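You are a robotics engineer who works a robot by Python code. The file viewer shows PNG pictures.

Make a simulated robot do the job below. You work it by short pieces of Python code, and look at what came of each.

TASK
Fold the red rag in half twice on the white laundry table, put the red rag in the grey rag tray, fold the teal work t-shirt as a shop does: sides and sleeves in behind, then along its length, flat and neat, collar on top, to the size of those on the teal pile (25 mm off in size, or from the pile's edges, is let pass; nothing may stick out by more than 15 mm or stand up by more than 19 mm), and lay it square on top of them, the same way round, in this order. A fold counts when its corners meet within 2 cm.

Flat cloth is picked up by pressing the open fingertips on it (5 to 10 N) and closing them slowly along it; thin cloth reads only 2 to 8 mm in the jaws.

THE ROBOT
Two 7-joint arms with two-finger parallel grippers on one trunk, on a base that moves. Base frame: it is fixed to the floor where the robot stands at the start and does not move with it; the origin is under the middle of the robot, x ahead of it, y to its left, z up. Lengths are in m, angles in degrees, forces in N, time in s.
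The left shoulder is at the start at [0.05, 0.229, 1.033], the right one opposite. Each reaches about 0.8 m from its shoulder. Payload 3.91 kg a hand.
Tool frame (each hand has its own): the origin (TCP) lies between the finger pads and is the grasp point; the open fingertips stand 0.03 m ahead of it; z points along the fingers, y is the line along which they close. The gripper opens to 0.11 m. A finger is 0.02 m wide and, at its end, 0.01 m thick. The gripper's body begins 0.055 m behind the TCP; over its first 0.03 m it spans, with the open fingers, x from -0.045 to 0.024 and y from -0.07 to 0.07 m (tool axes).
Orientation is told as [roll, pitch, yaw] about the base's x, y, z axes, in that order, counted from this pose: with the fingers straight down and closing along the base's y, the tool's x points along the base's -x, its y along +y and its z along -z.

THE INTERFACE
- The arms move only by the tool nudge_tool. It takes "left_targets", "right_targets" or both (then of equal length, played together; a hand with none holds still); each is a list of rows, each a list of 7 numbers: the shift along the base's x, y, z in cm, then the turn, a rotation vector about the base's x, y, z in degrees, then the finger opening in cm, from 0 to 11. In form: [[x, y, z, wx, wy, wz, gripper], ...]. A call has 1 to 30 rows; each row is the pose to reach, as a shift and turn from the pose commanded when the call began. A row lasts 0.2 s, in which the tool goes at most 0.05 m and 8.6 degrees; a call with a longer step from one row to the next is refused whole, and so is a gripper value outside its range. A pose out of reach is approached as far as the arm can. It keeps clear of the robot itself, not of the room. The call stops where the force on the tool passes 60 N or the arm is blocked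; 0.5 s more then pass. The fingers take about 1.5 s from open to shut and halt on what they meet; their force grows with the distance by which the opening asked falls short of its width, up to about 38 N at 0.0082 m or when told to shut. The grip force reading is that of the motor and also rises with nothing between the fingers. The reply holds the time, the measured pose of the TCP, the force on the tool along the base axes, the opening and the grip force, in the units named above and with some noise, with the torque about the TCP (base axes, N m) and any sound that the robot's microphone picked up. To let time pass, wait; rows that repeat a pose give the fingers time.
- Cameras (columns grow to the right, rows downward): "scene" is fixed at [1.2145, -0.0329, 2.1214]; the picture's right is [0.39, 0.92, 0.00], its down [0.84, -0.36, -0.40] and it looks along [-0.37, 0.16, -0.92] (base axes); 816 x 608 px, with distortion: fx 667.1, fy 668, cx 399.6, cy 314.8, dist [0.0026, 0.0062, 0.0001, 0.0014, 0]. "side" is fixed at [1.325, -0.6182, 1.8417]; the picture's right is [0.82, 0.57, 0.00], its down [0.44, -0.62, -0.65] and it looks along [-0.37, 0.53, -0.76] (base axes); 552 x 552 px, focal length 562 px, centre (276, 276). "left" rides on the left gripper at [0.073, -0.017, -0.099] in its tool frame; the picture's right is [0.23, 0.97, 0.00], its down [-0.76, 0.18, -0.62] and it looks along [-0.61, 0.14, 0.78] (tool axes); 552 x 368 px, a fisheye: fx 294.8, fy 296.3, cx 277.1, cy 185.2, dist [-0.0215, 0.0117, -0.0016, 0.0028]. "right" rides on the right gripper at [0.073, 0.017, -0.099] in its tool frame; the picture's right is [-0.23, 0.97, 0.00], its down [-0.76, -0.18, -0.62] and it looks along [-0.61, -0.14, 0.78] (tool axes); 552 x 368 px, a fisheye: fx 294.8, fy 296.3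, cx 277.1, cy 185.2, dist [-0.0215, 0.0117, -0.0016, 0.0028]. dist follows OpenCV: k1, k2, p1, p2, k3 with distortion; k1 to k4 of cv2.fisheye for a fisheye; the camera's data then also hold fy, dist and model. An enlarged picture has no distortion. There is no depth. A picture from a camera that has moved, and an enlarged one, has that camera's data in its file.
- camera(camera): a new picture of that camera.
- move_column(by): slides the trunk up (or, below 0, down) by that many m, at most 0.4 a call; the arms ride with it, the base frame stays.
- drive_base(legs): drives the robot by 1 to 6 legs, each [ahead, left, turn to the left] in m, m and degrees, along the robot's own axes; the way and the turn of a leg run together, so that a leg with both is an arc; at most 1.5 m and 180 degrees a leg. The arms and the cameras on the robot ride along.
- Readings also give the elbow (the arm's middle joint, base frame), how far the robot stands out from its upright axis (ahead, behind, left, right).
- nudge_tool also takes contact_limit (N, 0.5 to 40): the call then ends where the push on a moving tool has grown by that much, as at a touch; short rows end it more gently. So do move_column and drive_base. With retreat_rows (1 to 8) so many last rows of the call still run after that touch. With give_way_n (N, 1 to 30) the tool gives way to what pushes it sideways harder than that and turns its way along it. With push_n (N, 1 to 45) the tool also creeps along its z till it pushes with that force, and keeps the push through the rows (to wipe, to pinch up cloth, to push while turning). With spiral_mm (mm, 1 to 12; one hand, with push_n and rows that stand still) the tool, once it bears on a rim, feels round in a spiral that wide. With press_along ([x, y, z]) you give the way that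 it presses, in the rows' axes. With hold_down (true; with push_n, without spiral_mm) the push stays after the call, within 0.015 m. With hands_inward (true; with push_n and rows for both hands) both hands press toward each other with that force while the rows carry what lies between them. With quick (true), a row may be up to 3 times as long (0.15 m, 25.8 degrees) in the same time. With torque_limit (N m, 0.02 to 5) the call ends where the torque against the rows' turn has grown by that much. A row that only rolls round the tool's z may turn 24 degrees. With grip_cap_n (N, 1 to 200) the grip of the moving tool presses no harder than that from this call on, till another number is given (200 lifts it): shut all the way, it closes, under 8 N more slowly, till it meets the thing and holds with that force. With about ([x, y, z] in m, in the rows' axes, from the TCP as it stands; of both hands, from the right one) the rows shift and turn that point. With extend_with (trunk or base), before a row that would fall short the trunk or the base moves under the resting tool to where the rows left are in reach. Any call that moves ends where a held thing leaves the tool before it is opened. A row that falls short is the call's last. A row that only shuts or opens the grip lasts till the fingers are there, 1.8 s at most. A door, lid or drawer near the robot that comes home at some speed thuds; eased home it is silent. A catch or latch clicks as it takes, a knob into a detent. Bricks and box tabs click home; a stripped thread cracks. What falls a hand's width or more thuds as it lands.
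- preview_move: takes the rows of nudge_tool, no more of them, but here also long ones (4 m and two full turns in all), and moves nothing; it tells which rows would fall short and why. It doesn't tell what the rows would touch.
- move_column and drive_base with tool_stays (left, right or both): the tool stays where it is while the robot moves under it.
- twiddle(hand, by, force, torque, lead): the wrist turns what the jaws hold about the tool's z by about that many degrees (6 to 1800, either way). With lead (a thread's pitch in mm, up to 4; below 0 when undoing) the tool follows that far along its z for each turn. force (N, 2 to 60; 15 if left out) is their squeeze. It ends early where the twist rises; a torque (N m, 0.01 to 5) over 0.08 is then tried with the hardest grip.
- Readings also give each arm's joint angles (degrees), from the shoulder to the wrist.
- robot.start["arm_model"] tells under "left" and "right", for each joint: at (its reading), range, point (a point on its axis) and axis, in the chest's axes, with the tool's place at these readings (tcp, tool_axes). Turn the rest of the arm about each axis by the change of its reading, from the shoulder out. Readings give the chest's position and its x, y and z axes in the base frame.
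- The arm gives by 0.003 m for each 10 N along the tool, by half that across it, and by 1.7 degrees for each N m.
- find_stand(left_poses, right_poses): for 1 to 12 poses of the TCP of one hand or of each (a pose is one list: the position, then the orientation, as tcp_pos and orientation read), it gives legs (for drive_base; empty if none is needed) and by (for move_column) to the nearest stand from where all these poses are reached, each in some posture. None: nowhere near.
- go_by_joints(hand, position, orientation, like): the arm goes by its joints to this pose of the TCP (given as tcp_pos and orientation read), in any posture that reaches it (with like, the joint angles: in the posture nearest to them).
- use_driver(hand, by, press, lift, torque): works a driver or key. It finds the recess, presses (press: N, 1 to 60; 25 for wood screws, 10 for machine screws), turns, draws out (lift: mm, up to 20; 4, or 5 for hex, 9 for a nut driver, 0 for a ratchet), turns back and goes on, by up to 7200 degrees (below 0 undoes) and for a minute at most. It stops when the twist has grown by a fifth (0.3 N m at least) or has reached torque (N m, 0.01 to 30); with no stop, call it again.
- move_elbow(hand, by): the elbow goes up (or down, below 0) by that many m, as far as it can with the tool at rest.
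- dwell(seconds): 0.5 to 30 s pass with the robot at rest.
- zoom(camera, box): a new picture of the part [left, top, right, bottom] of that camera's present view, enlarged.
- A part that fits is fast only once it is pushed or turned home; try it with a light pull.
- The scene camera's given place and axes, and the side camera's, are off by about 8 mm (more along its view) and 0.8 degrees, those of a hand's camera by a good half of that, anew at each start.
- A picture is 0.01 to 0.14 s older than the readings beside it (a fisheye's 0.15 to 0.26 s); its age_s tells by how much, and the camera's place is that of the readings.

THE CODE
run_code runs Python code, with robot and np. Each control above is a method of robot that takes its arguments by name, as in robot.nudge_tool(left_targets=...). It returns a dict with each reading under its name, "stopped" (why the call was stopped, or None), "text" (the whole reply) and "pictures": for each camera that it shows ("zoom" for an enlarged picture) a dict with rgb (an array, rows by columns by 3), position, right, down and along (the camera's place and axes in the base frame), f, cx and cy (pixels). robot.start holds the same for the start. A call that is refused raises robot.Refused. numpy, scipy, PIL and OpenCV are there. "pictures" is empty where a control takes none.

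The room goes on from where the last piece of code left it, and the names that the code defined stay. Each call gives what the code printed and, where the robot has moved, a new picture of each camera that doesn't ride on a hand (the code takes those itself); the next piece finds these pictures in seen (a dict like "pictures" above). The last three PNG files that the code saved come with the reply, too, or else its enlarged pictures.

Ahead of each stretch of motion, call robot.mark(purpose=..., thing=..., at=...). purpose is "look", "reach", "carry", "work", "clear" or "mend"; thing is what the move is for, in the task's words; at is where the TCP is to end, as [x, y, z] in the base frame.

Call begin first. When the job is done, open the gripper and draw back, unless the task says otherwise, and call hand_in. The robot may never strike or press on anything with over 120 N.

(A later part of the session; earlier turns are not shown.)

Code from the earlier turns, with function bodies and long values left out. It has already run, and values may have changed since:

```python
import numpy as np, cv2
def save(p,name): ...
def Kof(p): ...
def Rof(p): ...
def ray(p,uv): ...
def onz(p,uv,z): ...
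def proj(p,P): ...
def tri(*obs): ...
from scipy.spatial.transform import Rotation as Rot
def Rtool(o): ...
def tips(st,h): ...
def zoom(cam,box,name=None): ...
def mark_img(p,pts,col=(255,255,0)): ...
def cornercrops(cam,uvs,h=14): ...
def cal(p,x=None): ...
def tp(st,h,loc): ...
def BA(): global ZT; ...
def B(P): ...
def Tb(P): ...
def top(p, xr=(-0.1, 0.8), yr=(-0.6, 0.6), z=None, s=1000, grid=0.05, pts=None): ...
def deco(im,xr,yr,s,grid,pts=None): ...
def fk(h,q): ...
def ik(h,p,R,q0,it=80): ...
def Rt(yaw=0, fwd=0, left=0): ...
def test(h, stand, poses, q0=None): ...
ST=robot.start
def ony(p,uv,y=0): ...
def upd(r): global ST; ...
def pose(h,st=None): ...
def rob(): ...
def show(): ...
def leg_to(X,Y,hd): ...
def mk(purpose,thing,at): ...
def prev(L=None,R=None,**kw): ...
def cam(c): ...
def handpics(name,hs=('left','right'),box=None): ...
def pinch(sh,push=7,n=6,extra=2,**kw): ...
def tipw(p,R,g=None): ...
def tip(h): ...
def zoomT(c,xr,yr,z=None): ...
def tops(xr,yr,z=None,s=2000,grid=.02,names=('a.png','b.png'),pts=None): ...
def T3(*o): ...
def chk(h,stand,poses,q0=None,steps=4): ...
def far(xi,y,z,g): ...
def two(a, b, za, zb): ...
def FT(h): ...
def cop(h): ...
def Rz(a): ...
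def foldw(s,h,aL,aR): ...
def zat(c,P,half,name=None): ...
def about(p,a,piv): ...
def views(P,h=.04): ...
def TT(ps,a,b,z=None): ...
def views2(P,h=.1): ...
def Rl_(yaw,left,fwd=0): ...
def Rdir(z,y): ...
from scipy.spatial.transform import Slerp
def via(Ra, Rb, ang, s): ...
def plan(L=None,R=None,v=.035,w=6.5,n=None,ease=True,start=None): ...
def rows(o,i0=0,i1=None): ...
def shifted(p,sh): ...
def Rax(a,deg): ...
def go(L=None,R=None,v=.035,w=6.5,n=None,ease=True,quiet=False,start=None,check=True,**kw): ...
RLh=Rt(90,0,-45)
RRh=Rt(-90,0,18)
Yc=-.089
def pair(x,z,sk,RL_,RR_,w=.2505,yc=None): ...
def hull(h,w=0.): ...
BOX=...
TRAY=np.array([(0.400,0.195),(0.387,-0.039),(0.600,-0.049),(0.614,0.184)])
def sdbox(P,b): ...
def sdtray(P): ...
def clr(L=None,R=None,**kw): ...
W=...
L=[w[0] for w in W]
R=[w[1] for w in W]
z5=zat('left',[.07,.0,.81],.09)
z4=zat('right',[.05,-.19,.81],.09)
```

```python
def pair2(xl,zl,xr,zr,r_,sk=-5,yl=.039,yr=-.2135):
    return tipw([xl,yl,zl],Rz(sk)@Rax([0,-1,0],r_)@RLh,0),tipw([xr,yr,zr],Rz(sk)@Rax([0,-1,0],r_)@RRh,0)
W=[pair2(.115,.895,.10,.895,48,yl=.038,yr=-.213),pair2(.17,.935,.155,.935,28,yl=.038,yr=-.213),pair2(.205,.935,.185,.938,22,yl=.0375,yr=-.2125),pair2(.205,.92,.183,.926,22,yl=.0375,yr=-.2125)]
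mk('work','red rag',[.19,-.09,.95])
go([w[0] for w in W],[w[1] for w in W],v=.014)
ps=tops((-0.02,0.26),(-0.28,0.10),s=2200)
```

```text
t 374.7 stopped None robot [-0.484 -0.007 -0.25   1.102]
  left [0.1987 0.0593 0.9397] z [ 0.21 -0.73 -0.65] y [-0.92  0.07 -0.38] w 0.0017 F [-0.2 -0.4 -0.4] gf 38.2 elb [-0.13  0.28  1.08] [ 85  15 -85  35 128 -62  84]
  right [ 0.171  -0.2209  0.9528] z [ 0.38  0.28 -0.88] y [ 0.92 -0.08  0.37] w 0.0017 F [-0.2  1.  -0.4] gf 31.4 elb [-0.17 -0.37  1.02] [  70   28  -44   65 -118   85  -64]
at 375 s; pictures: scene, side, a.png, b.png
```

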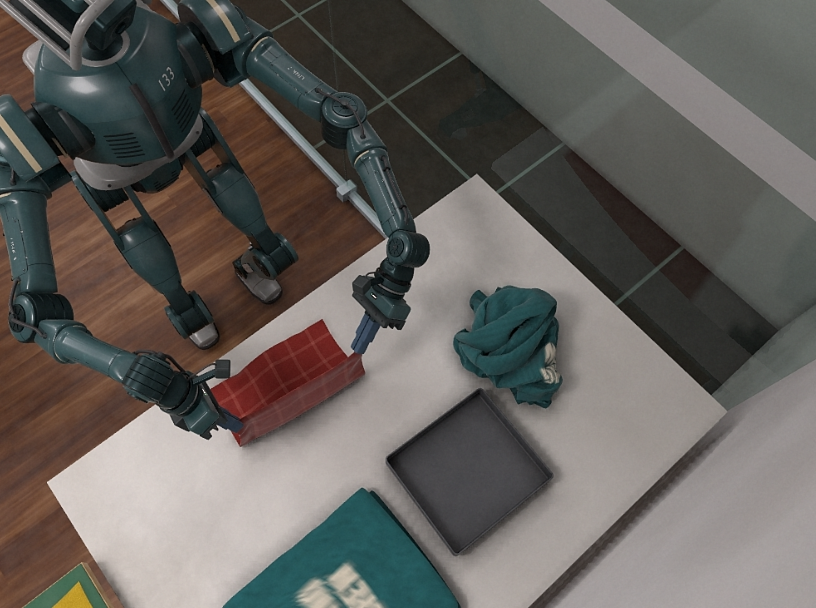

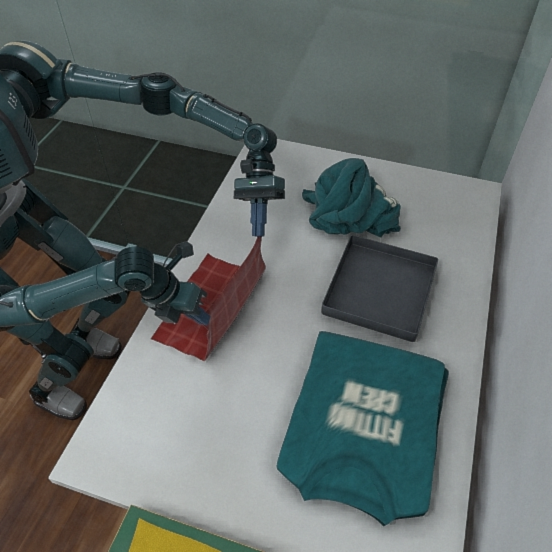

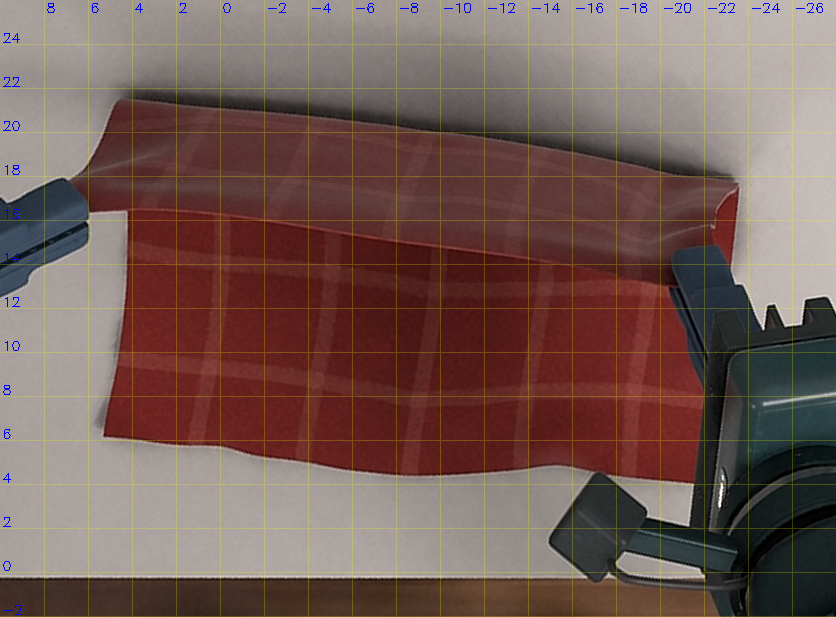

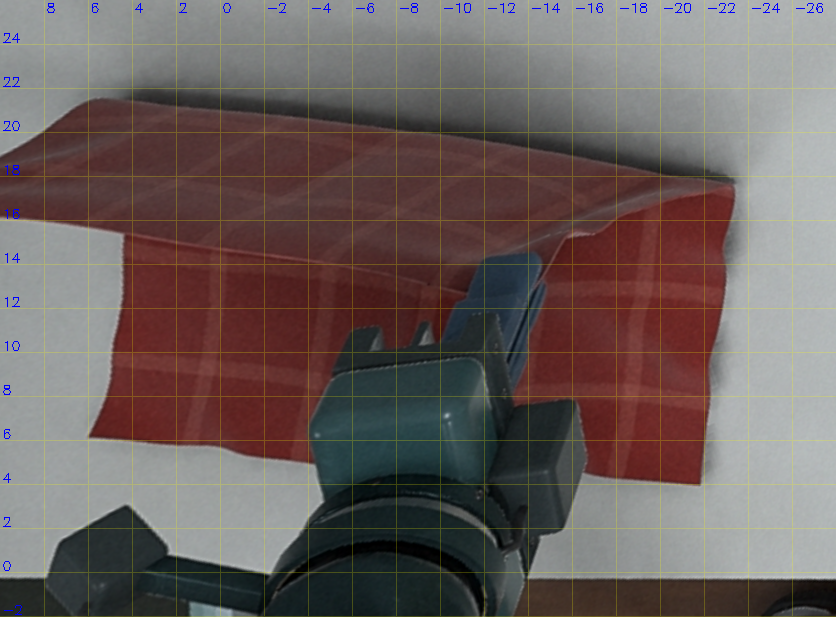

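```python
def sl(Ra,Rb,s): return Slerp([0,1],Rot.from_matrix([Ra,Rb]))(s).as_matrix()
RLf=Rz(40)@Rt(0,0,-46);RRf=Rz(-76)@Rt(0,0,56)
RLn=pose('left')[1];RRn=pose('right')[1]
L=[tipw([.165,.0375,.913],sl(RLn,RLf,.3),0),tipw([.117,.038,.88],sl(RLn,RLf,.65),0),tipw([.086,.039,.842],sl(RLn,RLf,.9),0),tipw([.073,.04,.819],RLf,0)]
R=[tipw([.145,-.2125,.918],sl(RRn,RRf,.3),0),tipw([.10,-.212,.884],sl(RRn,RRf,.65),0),tipw([.068,-.211,.844],sl(RRn,RRf,.9),0),tipw([.056,-.2105,.819],RRf,0)]
res=clr(L,R)
assert all(v>.002 for m in res.values() for v in m.values())
mk('work','red rag',[.05,-.09,.83])
go(L,R,v=.014)
ps=tops((-0.02,0.26),(-0.28,0.10),s=2200)
z5=zat('left',[.07,.03,.81],.05);z4=zat('right',[.05,-.2,.81],.05);save(np.hstack([z5['rgb'],z4['rgb']]),'c.png')
```

```text
clear {'left': {'body-table': 0.03, 'fing-table': 0.014}, 'right': {'body-table': 0.039, 'fing-table': 0.013}}
t 378.6 stopped None robot [-0.484 -0.007 -0.25   1.103]
  left [0.0587 0.0569 0.8397] z [ 0.46 -0.55 -0.7 ] y [-0.45  0.53 -0.72] w 0.0017 F [-0.4 -2.2 -0.2] gf 38.3 elb [-0.18  0.4   1.09] [  88   38 -111   98   64  -24  118]
  right [ 0.032  -0.2161  0.8363] z [ 0.8   0.2  -0.57] y [0.55 0.14 0.82] w 0.0017 F [ 0.3  2.8 -0.3] gf 31.5 elb [-0.33 -0.47  0.93] [  27   51  -46  117 -162   52  -44]
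at 379 s; pictures: scene, side, a.png, b.png, c.png
```

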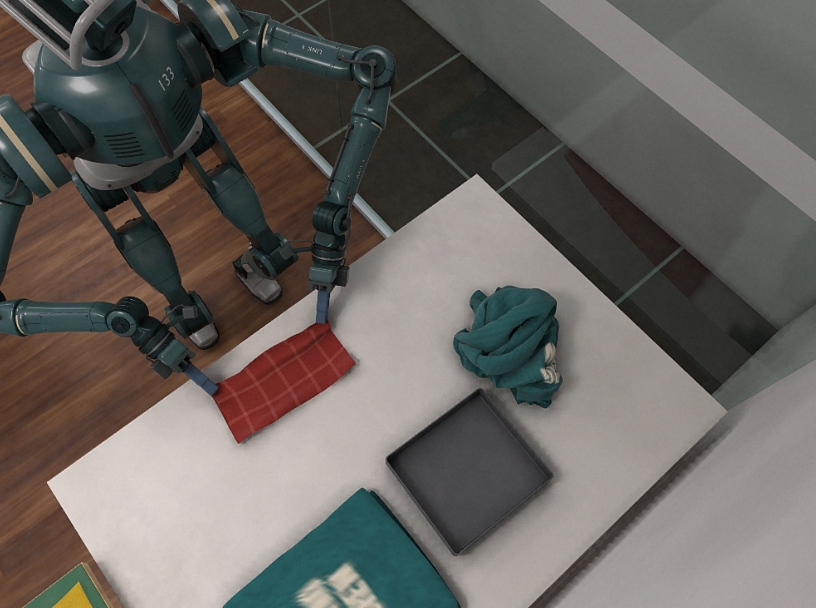

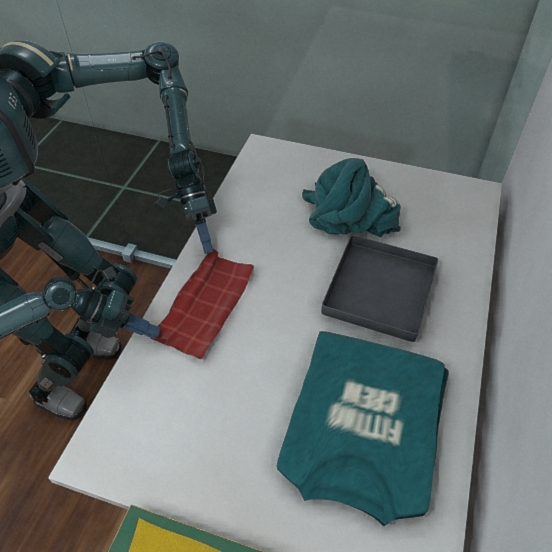

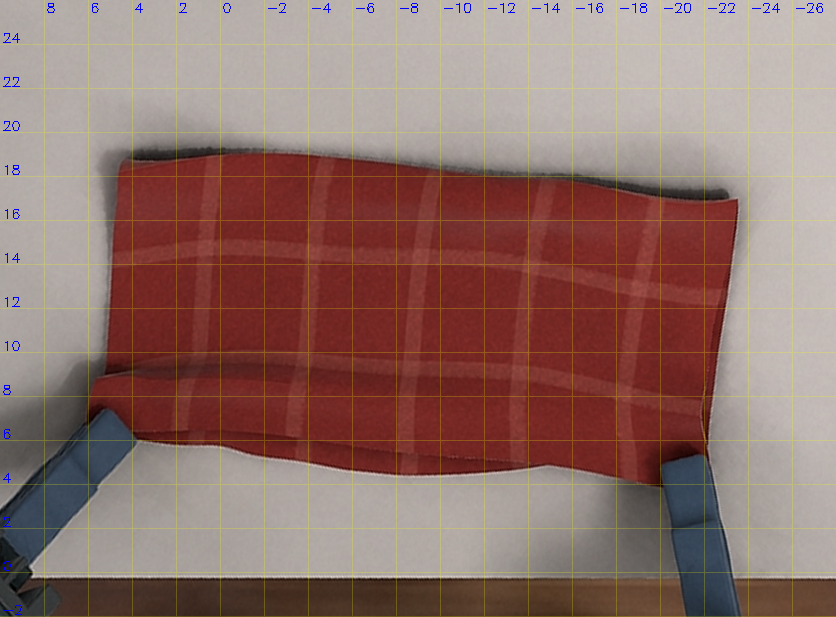

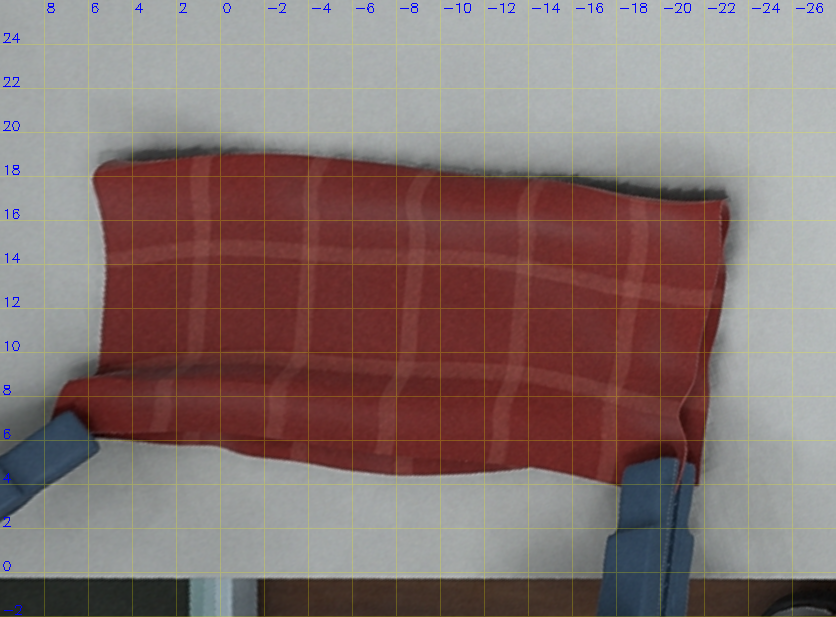

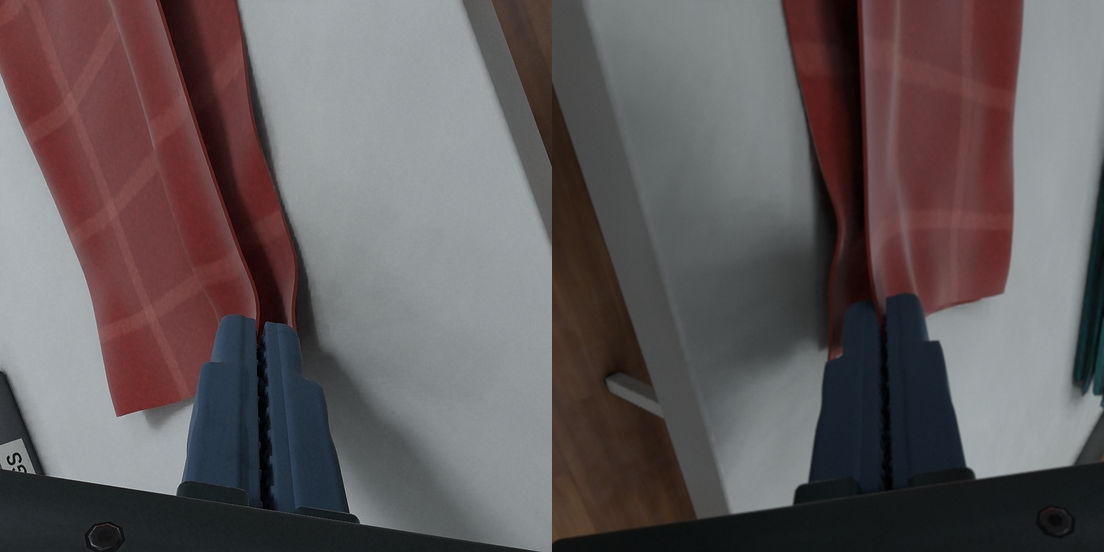

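```python
tl=tip('left');tr=tip('right')
a_=np.array([.0685,.038,.8135]);b_=np.array([.056,-.209,.8125])
mk('work','red rag',a_)
go([tipw(a_,RLf,0)],[tipw(b_,RRf,0)],v=.006,quiet=True)
go([tipw(a_+[0,0,.002],RLf,.007)],[tipw(b_+[0,0,.002],RRf,.007)],n=2,quiet=True)
hl=Rz(40)@np.array([0,-1,0]);hr=Rz(-76)@np.array([0,1,0])
L=[tipw(a_-hl*.022+[0,0,.004],RLf,.008),tipw(a_-hl*.06+[0,0,.02],RLf,.015),tipw([-.03,.14,.86],Rz(60)@Rt(0,0,-60),.03)]
R=[tipw(b_-hr*.022+[0,0,.004],RRf,.008),tipw(b_-hr*.04+[0,0,.04],Rz(-60)@Rt(0,0,42),.03),tipw([.07,-.15,.88],Rz(-30)@Rt(0,0,15),.07)]
mk('clear','red rag',L[-1][0])
go(L,R,v=.025)
ps=tops((-0.02,0.26),(-0.28,0.10),s=2200)
z5=zat('left',[.07,.03,.81],.07);z4=zat('right',[.05,-.2,.81],.07);save(np.hstack([z5['rgb'],z4['rgb']]),'c.png')
```

```text
t 383.3 stopped None robot [-0.484 -0.007 -0.25   1.103]
  left [-0.052   0.1533  0.8752] z [ 0.75 -0.44 -0.5 ] y [-0.44  0.25 -0.87] w 0.029 F [-0.1 -0.1 -0.5] gf 0.2 elb [-0.32  0.5   1.04] [ 63  68 -92 134   6 -40 162]
  right [ 0.0653 -0.1568  0.9081] z [ 0.13  0.22 -0.97] y [0.48 0.84 0.26] w 0.0709 F [-0.3  0.4 -0.1] gf 0.2 elb [-0.18 -0.38  1.  ] [  66   31  -54   85 -110   95 -106]
at 383 s; pictures: scene, side, a.png, b.png, c.png
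```

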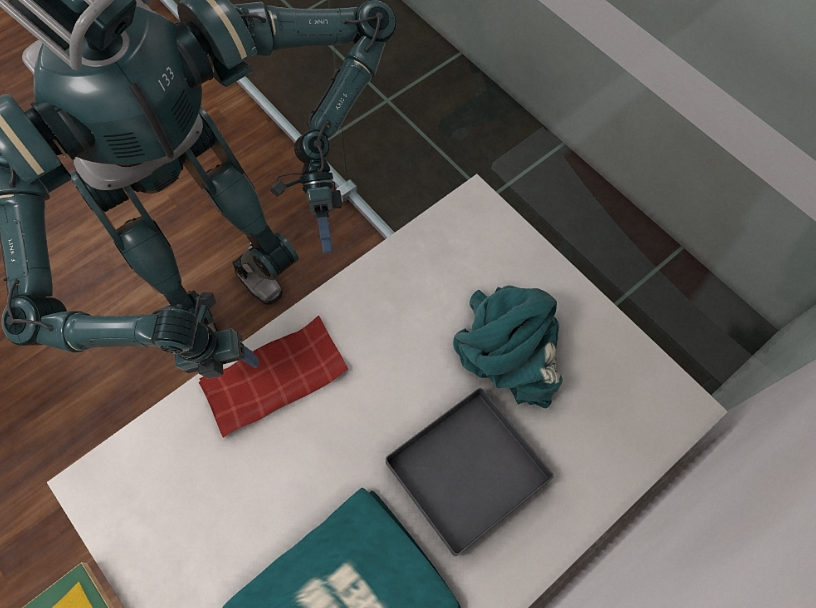

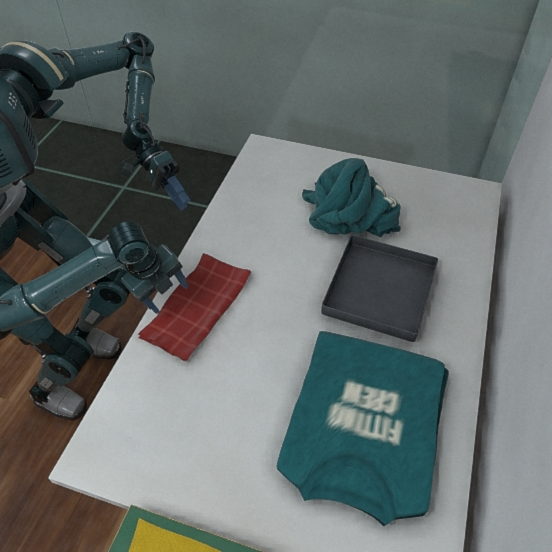

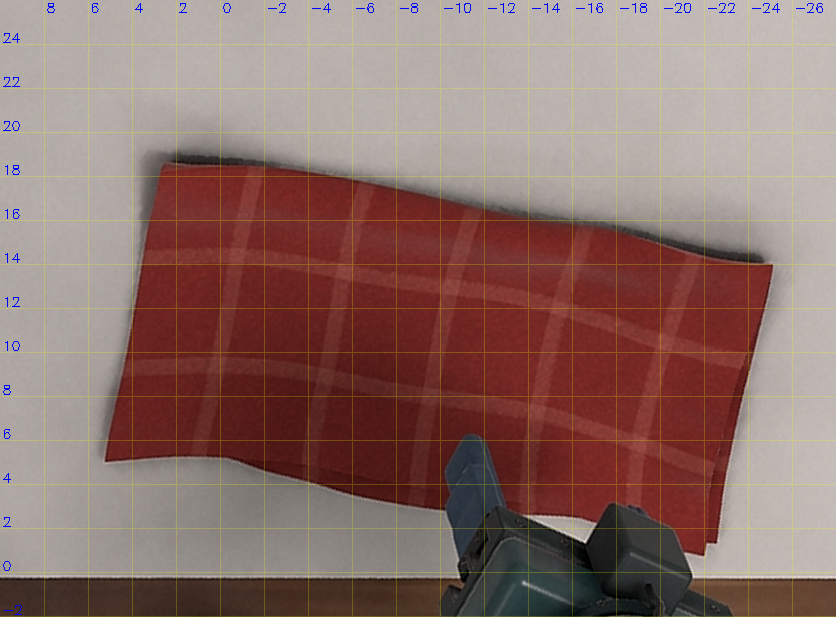

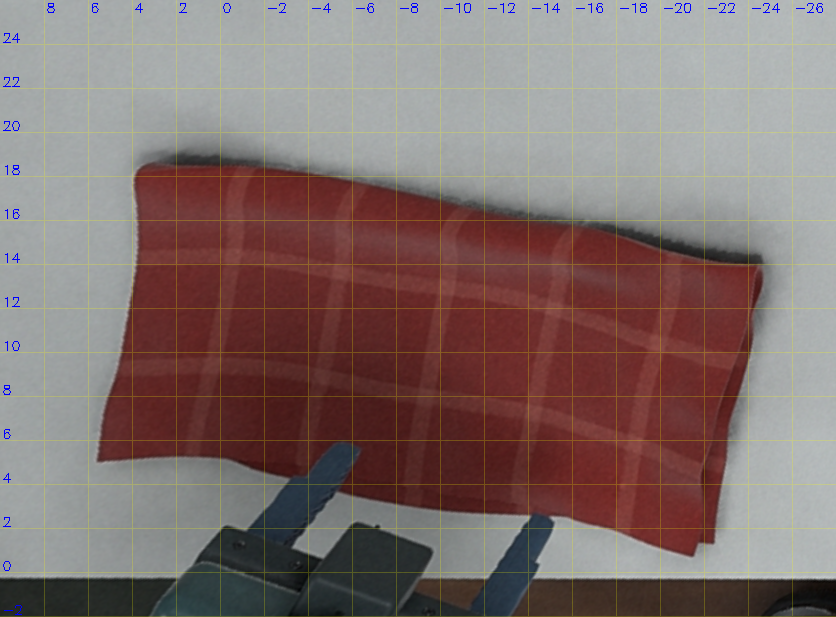

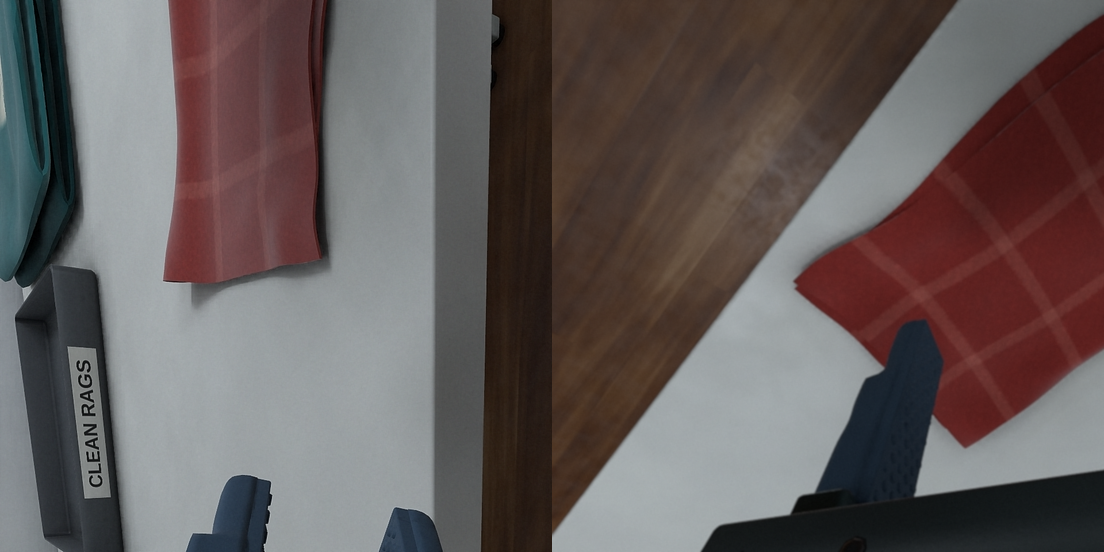

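```python
R_=Rt(-10,0,0)
R=[tipw([.095,-.105,.84],Rt(-13,0,3),.088),tipw([.10,-.098,.8045],R_,.09)]
mk('reach','red rag',R[-1][0])
go(None,R,v=.025,quiet=True)
r=upd(robot.nudge_tool(right_targets=[[0,0,0,0,0,0,9.]]*2,push_n=5));show()
t0=tip('right')
mk('work','red rag',[.059,.0325,.83])
go(None,[tipw([.059,.0325,t0[2]],Rt(5.7,0,0),.09)],v=.012,push_n=5,hold_down=True)
ps=tops((-0.08,0.20),(-0.18,0.22),s=2000)
```

```text
t 385.9 stopped None robot [-0.484 -0.007 -0.25   1.103]
  left [-0.0524  0.1532  0.8752] z [ 0.75 -0.44 -0.5 ] y [-0.44  0.25 -0.87] w 0.029 F [-0.3  0.3 -0.7] gf 0.1 elb [-0.31  0.5   1.04] [ 63  68 -92 134   6 -40 162]
  right [ 0.1005 -0.0982  0.8322] z [ 0.  0. -1.] y [0.18 0.98 0.  ] w 0.0898 F [-0.8 -0.4  4. ] gf 0.0 elb [-0.14 -0.28  1.01] [  71   11  -68   56 -115   93 -130]
t 389.1 stopped None robot [-0.484 -0.007 -0.25   1.103]
  left [-0.0526  0.1532  0.8755] z [ 0.75 -0.44 -0.5 ] y [-0.44  0.25 -0.87] w 0.029 F [ 0.   0.1 -0.7] gf 0.0 elb [-0.32  0.5   1.04] [ 63  68 -92 134   6 -40 162]
  right [0.0598 0.0325 0.8326] z [-0.  0. -1.] y [-0.1  1.   0. ] w 0.0898 F [ 0.  -1.6  5.6] gf 0.0 elb [-0.14 -0.19  1.02] [  73   -5  -73   50 -115   92 -134]
at 389 s; pictures: scene, side, a.png, b.png
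```

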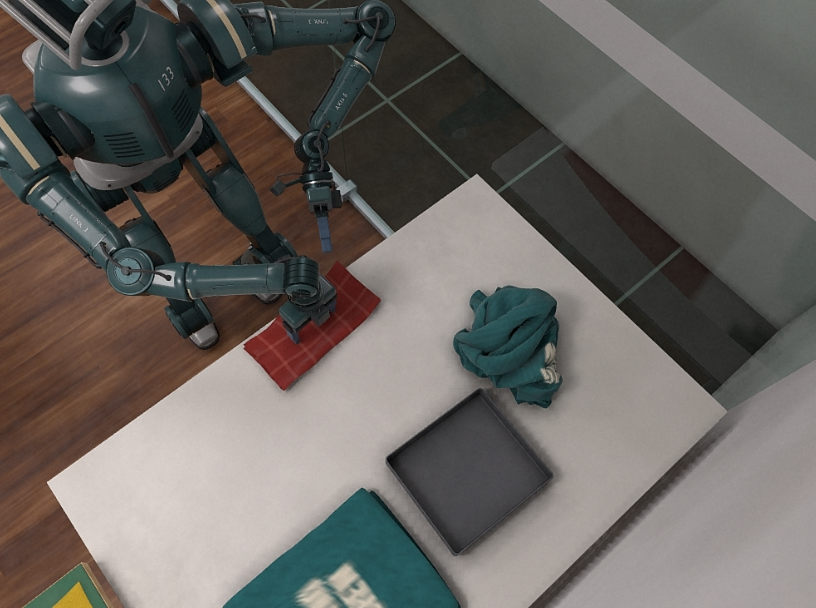

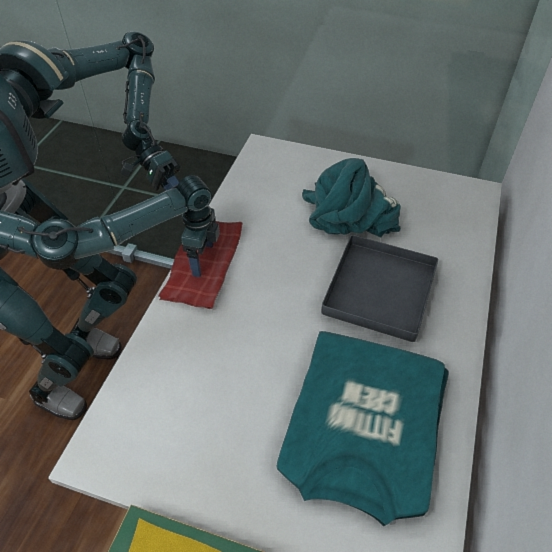

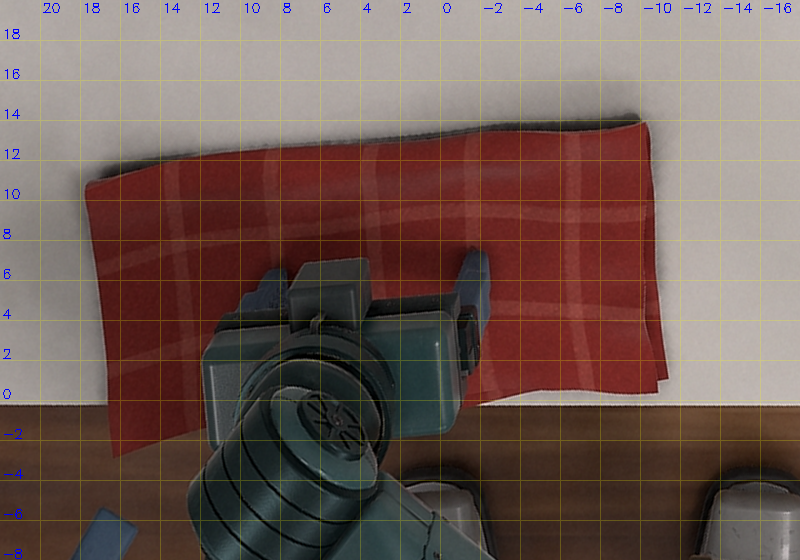

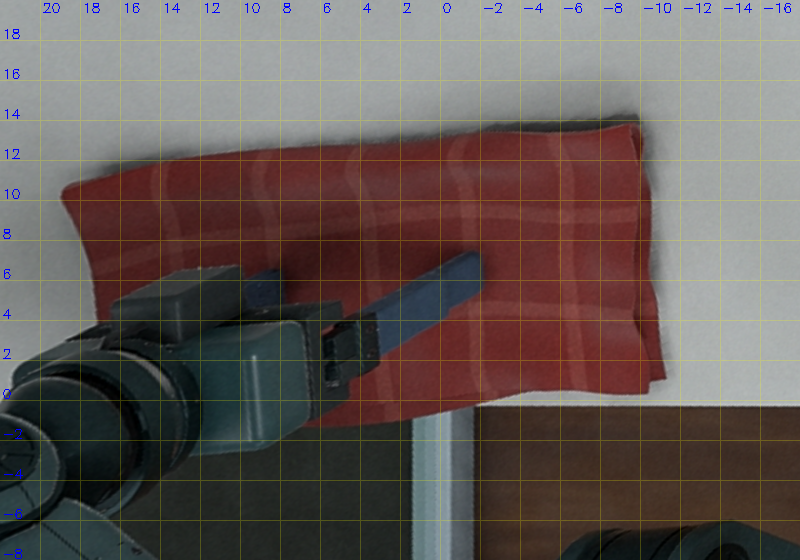

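```python
ax=np.array([np.cos(np.radians(6.5)),np.sin(np.radians(6.5)),0])
RA=Rdir(ax+[0,-.12,0],[0,0,-1])
gA=np.array([-.007,.155,.800])
mid=np.array([.008,.027,.803])
def flip(th,rad=None,roll=None):
    v=gA-mid;va=ax*(v@ax);vp=v-va
    if rad: vp=vp/np.linalg.norm(vp)*rad
    return tipw(mid+va+Rax(ax,th)@vp,Rax(ax,th if roll is None else roll)@RA,0)
L0=[tipw([-.05,.155,.82],Rdir([1,-.25,-.2],[0,0,-1]),.03),tipw(gA-ax*.035,RA,.028),tipw(gA,RA,.026)]
Lf=[flip(t) for t in (30,60,90,120,150,172)]
print(chk('left',rob(),[x[:2] for x in L0+Lf]))
r=prev(L0+Lf,None,w=8)
clr(L0+Lf)
```

```text
(np.float64(0.0027436763410159963), np.float64(4.144883725367691), array([  62.2042,  -15.5034, -116.1611,   70.3463,  -11.6255, -108.017 ,   34.0272]), array([[-0.4501,  0.439 ,  0.8816],
       [-0.5609,  0.1658,  0.8253],
       [-0.5195,  0.2262,  0.8045],
       [-0.2649,  0.4281,  0.9432],
       [-0.1907,  0.377 ,  0.9867],
       [-0.1631,  0.302 ,  0.9724],
       [-0.1657,  0.2262,  0.9453],
       [-0.1682,  0.1614,  0.9527],
       [-0.1779,  0.1204,  0.9581]]))
38 rows; every row is in reach
clear {'left': {'fing-table': 0.006}}
at 389 s; pictures: scene, side
```

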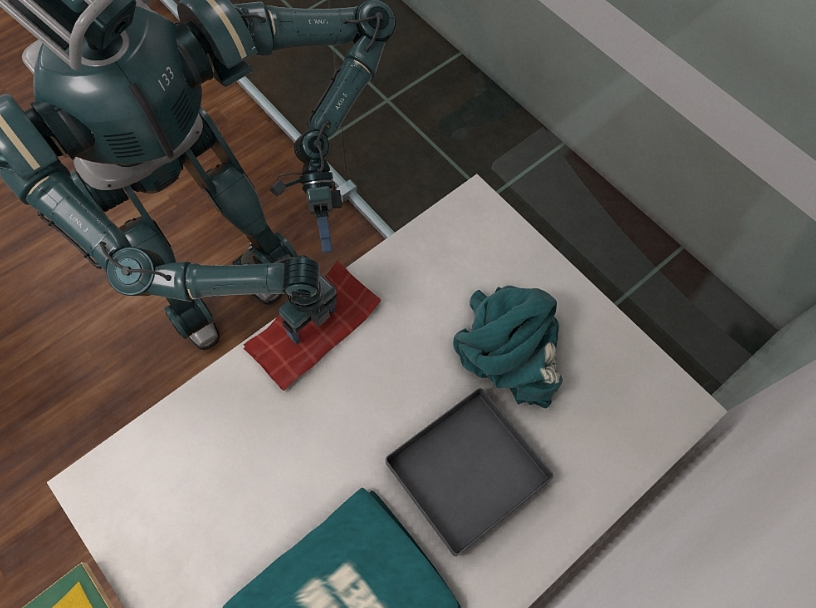

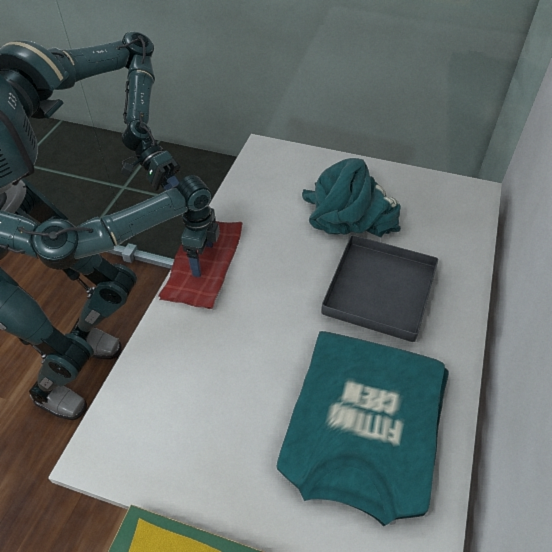

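```python
RA=Rax(ax,15)@Rdir(ax+[0,-.15,-.18],[0,0,-1])
gA=np.array([-.0075,.154,.7995])
L0=[tipw([-.045,.15,.825],Rax(ax,10)@Rdir([1,-.3,-.35],[0,0,-1]),.03),tipw(gA-RA[:,2]*.033,RA,.03)]
clr(L0+[tipw(gA,RA,.028)])
mk('reach','red rag',gA)
go(L0,None,v=.02,quiet=True)
z6=zat('left',[-.015,.155,.80],.035)
go([tipw(gA,RA,.028)],None,v=.012)
z5=zat('left',[-.015,.155,.80],.035);save(np.hstack([z6['rgb'],z5['rgb']]),'c.png')
z2=zat('scene',[-.015,.155,.80],.04);save(z2['rgb'],'b.png')
```

```text
clear {'left': {'fing-table': 0.01}}
t 391.8 stopped None robot [-0.484 -0.007 -0.25   1.102]
  left [-0.036   0.1533  0.8051] z [ 0.98  0.02 -0.21] y [-0.21  0.25 -0.94] w 0.029 F [-0.3  0.1 -0.7] gf 0.0 elb [-0.35  0.42  0.87] [ 17  43 -64 120 -44 -67 162]
  right [0.0598 0.0325 0.8326] z [-0.  0. -1.] y [-0.1  1.   0. ] w 0.0898 F [ 0.4 -0.4  5.6] gf 0.1 elb [-0.14 -0.19  1.02] [  73   -5  -73   50 -115   93 -134]
at 392 s; pictures: scene, side, c.png, b.png
```

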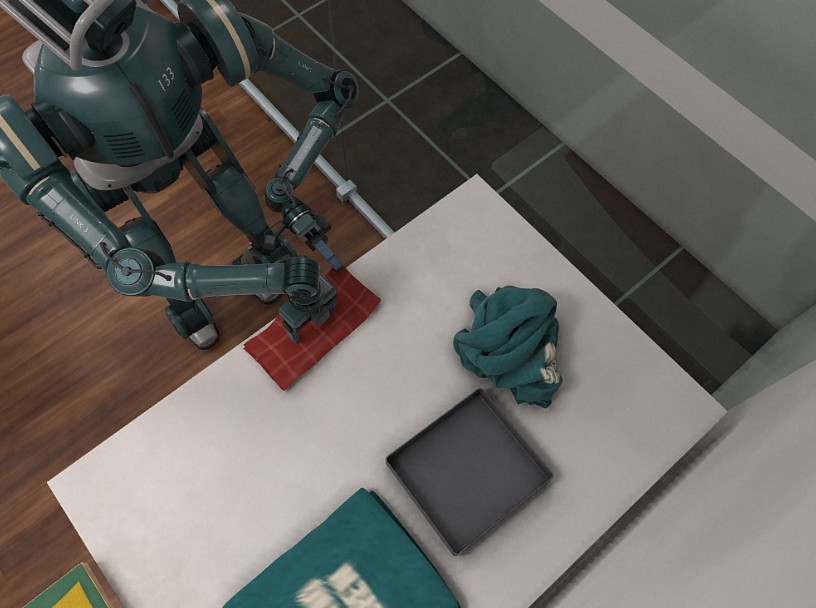

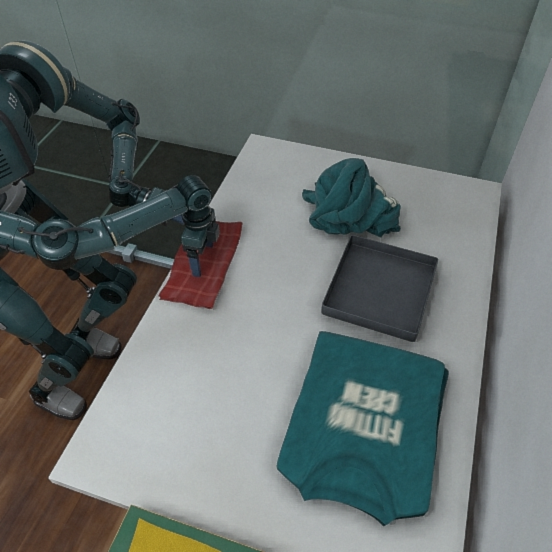

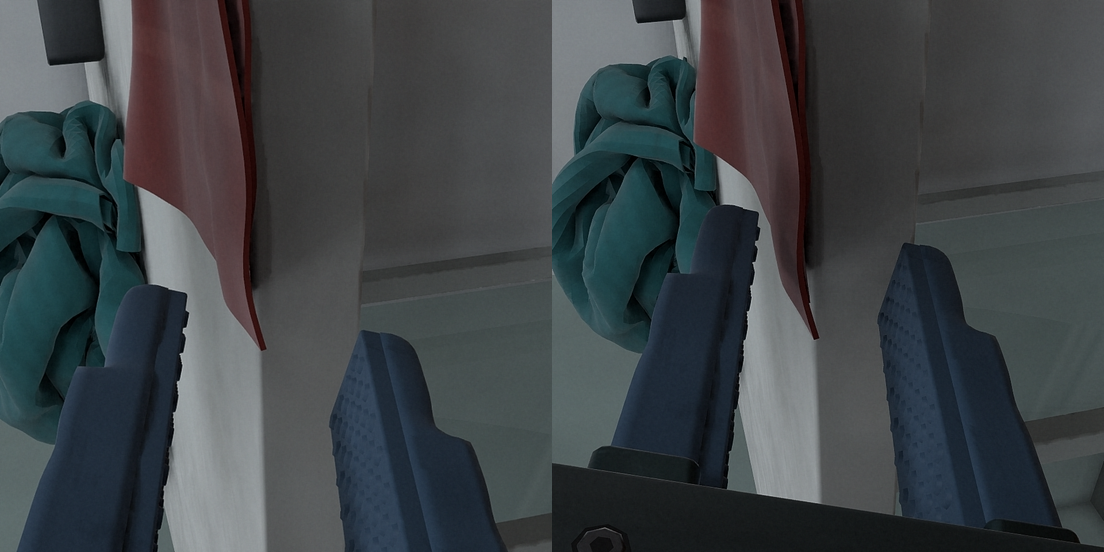

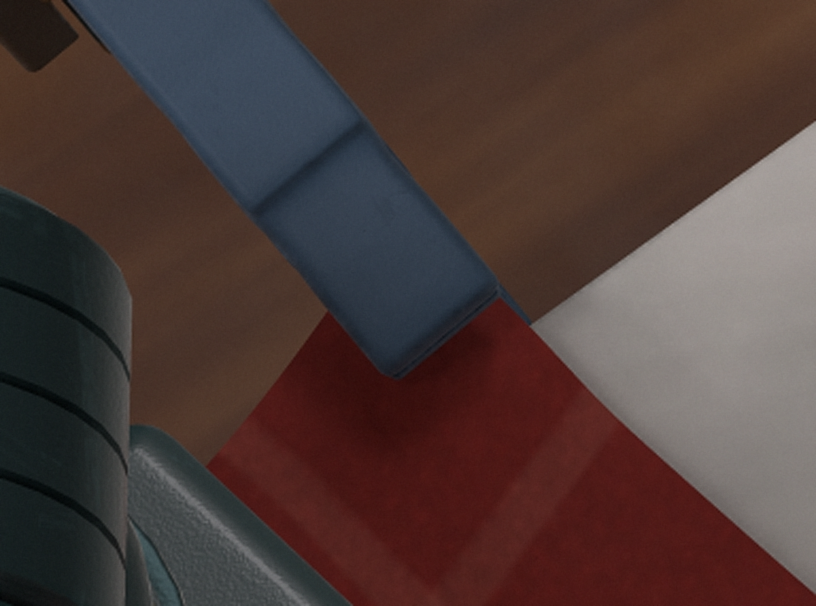

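```python
mk('work','red rag',gA)
go([tipw(gA,RA,0)],None,n=4)
assert ST['left_width']>.001
gA=tip('left');t0=tip('right')
R=[tipw(t0+[0,-.005,.025],Rt(5,0,2),.085),tipw([.075,-.02,.89],Rt(3,10,12),.06),tipw([.09,-.04,.95],Rt(0,18,18),.045),tipw([.10,-.04,.975],Rt(0,20,18),.04)]
mid=np.array([.008,.027,.803])
def flip(th,rad,roll,dx=0,pitch=0):
    v=gA-mid;va=ax*(v@ax);vp=v-va;vp=vp/np.linalg.norm(vp)*rad
    Rm=Rax(ax,roll)@RA
    if pitch: Rm=Rax([0,1,0],pitch)@Rm
    return tipw(mid+va+Rax(ax,th)@vp+[dx,0,0],Rm,0)
L=[tipw(gA+[0,0,.004],RA,0),flip(28,.128,18),flip(62,.132,48,.003,-4),flip(95,.135,78,.006,-8)]
mk('work','red rag',L[-1][0])
go(L,R,v=.02)
z1,z2,z5,z4=views2([.06,.05,.87],.13)
```

```text
t 393.1 stopped None robot [-0.484 -0.007 -0.25   1.103]
  left [-0.037   0.1535  0.8084] z [ 0.98  0.02 -0.2 ] y [-0.2   0.26 -0.95] w 0.0059 F [ 0.7 -0.6  3.7] gf 4.6 elb [-0.36  0.42  0.87] [ 14  42 -60 120 -46 -65 161]
  right [0.0594 0.0324 0.8326] z [-0.  0. -1.] y [-0.1  1.   0. ] w 0.0898 F [ 0.8 -0.1  5.3] gf 0.1 elb [-0.14 -0.19  1.02] [  73   -5  -73   50 -115   92 -134]
t 397.0 stopped None robot [-0.484 -0.007 -0.25   1.102]
  left [-0.0144  0.0073  0.9357] z [ 0.95  0.3  -0.01] y [-0.3   0.95  0.04] w 0.0026 F [-0.2 -0.1 -0.4] gf 37.9 elb [-0.24  0.24  0.86] [  37    6  -73  107  -53 -101   69]
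  right [ 0.0896 -0.0486  0.999 ] z [ 0.34  0.3  -0.89] y [-0.06  0.95  0.3 ] w 0.0406 F [-0.3  0.5  0.2] gf 0.1 elb [-0.14 -0.32  1.05] [  78   20  -59   83 -113   89 -125]
at 398 s; pictures: scene, side, a.png, b.png, c.png
```

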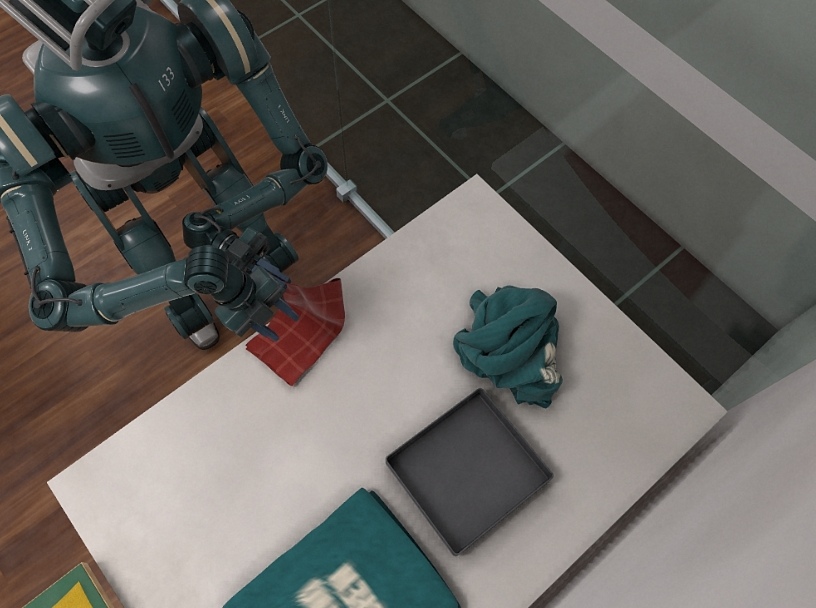

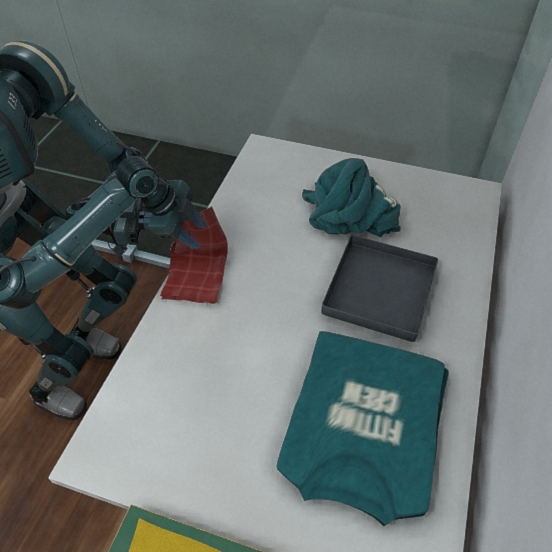

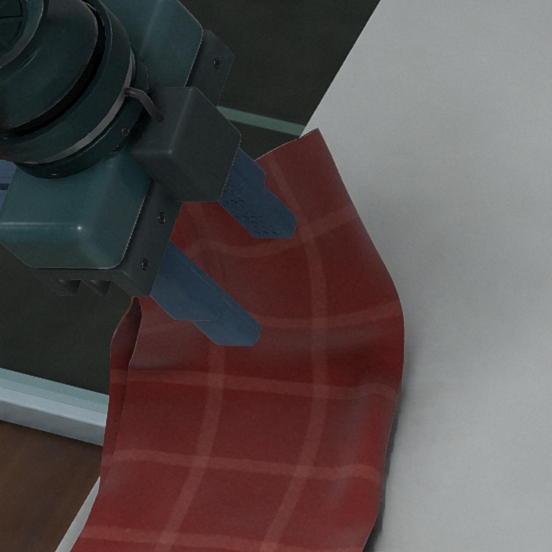

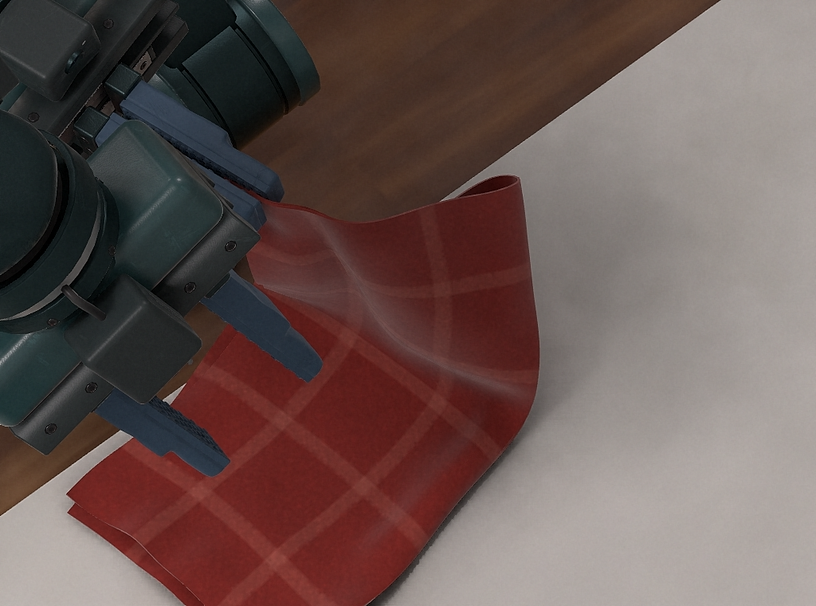

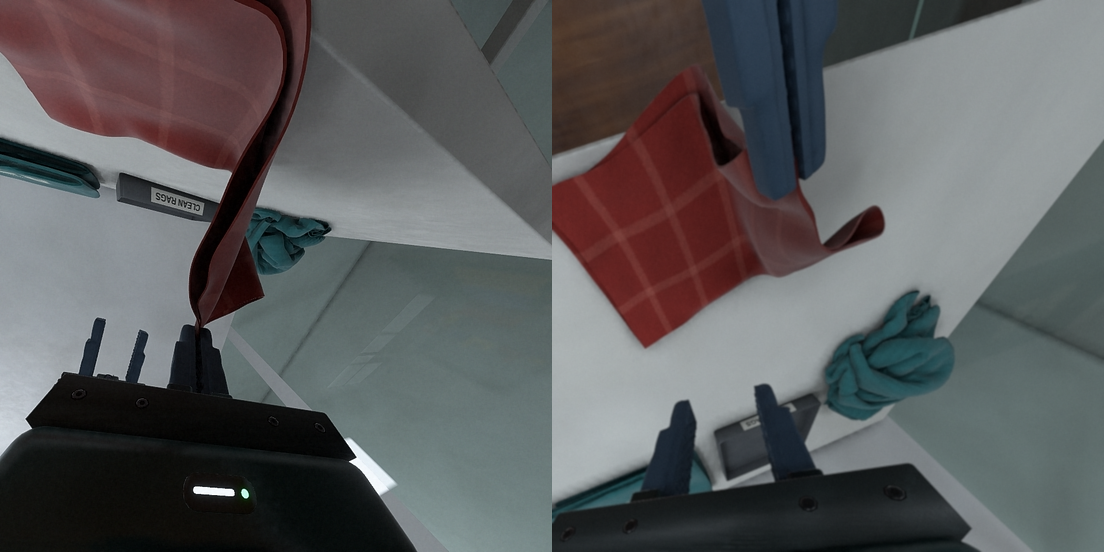

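```python
c0,e=T3((z2,(519,179)),(z1,(318,130)),(z4,(882-552,212)),(z5,(263,296)));print(c0,e)
c1,e=T3((z2,(526,273)),(z1,(355,210)));print('crease line',c1,e,(c1-c0)/np.linalg.norm(c1-c0))
c2,e=T3((z2,(432,205)),(z1,(265,157)));print('top edge',c2,e,(c2-c0)/np.linalg.norm(c2-c0))
nrm=np.cross(c1-c0,c2-c0);nrm/=np.linalg.norm(nrm);print(nrm)
ps=tops((-0.08,0.20),(-0.18,0.22),s=2000)
```

```text
[0.0567 0.1145 0.9061] [0.0026 0.0019 0.0059 0.0024]
crease line [0.0827 0.0957 0.8768] [0.0008 0.0008] [ 0.5984 -0.4327 -0.6743]
top edge [0.051  0.0742 0.9208] [0.0012 0.0012] [-0.1317 -0.9313  0.3397]
[-0.7785 -0.115  -0.617 ]
at 398 s; pictures: a.png, b.png
```

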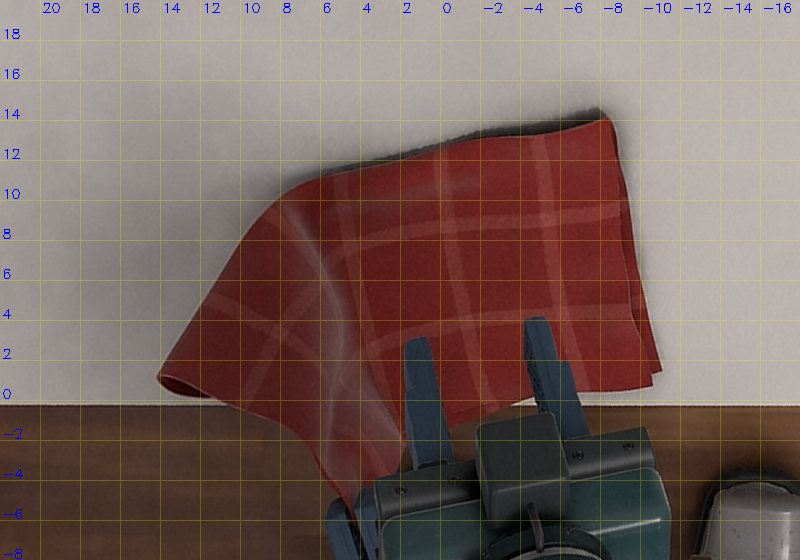

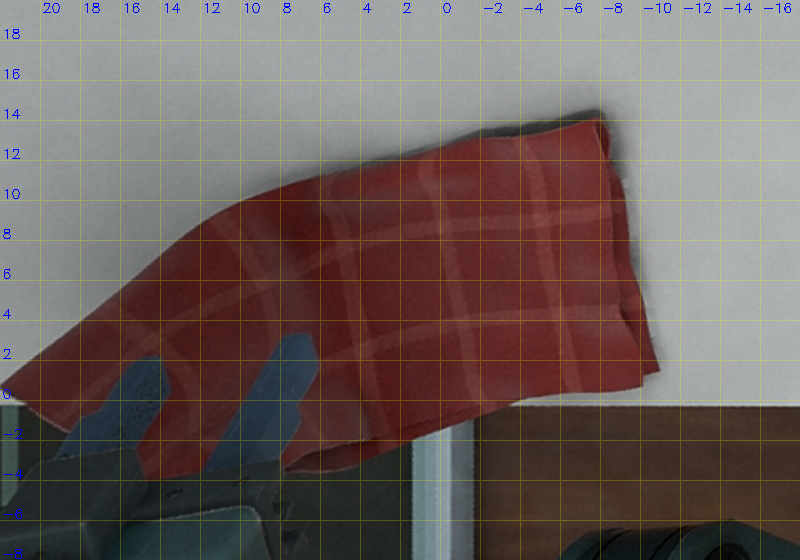

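```python
L=[flip(108,.133,90,.008,-6),flip(120,.13,102,.01,-3)]
R=[tipw([.09,.02,.985],Rt(-45,26,10),.04),tipw([.045,.085,.96],Rt(-95,30,4),.04)]
mk('reach','red rag',[.06,.09,.9])
go(L,R,w=7.5)
z1,z2,z5,z4=views2([.06,.06,.88],.09)
```

```text
t 401.3 stopped None robot [-0.484 -0.007 -0.25   1.102]
  left [-0.0044 -0.0469  0.9153] z [0.94 0.33 0.  ] y [-0.3   0.84  0.46] w 0.0026 F [-0.3 -0.1 -0.3] gf 38.1 elb [-0.24  0.18  0.86] [  39   -4  -76   91  -55 -101   50]
  right [0.03   0.0823 0.9857] z [ 0.49  0.07 -0.87] y [ 0.87 -0.11  0.49] w 0.0406 F [-0.  -0.1 -0.2] gf 0.1 elb [-0.13 -0.21  1.05] [  79   -2  -68   83 -133   99  -12]
at 401 s; pictures: scene, side, a.png, b.png, c.png
```

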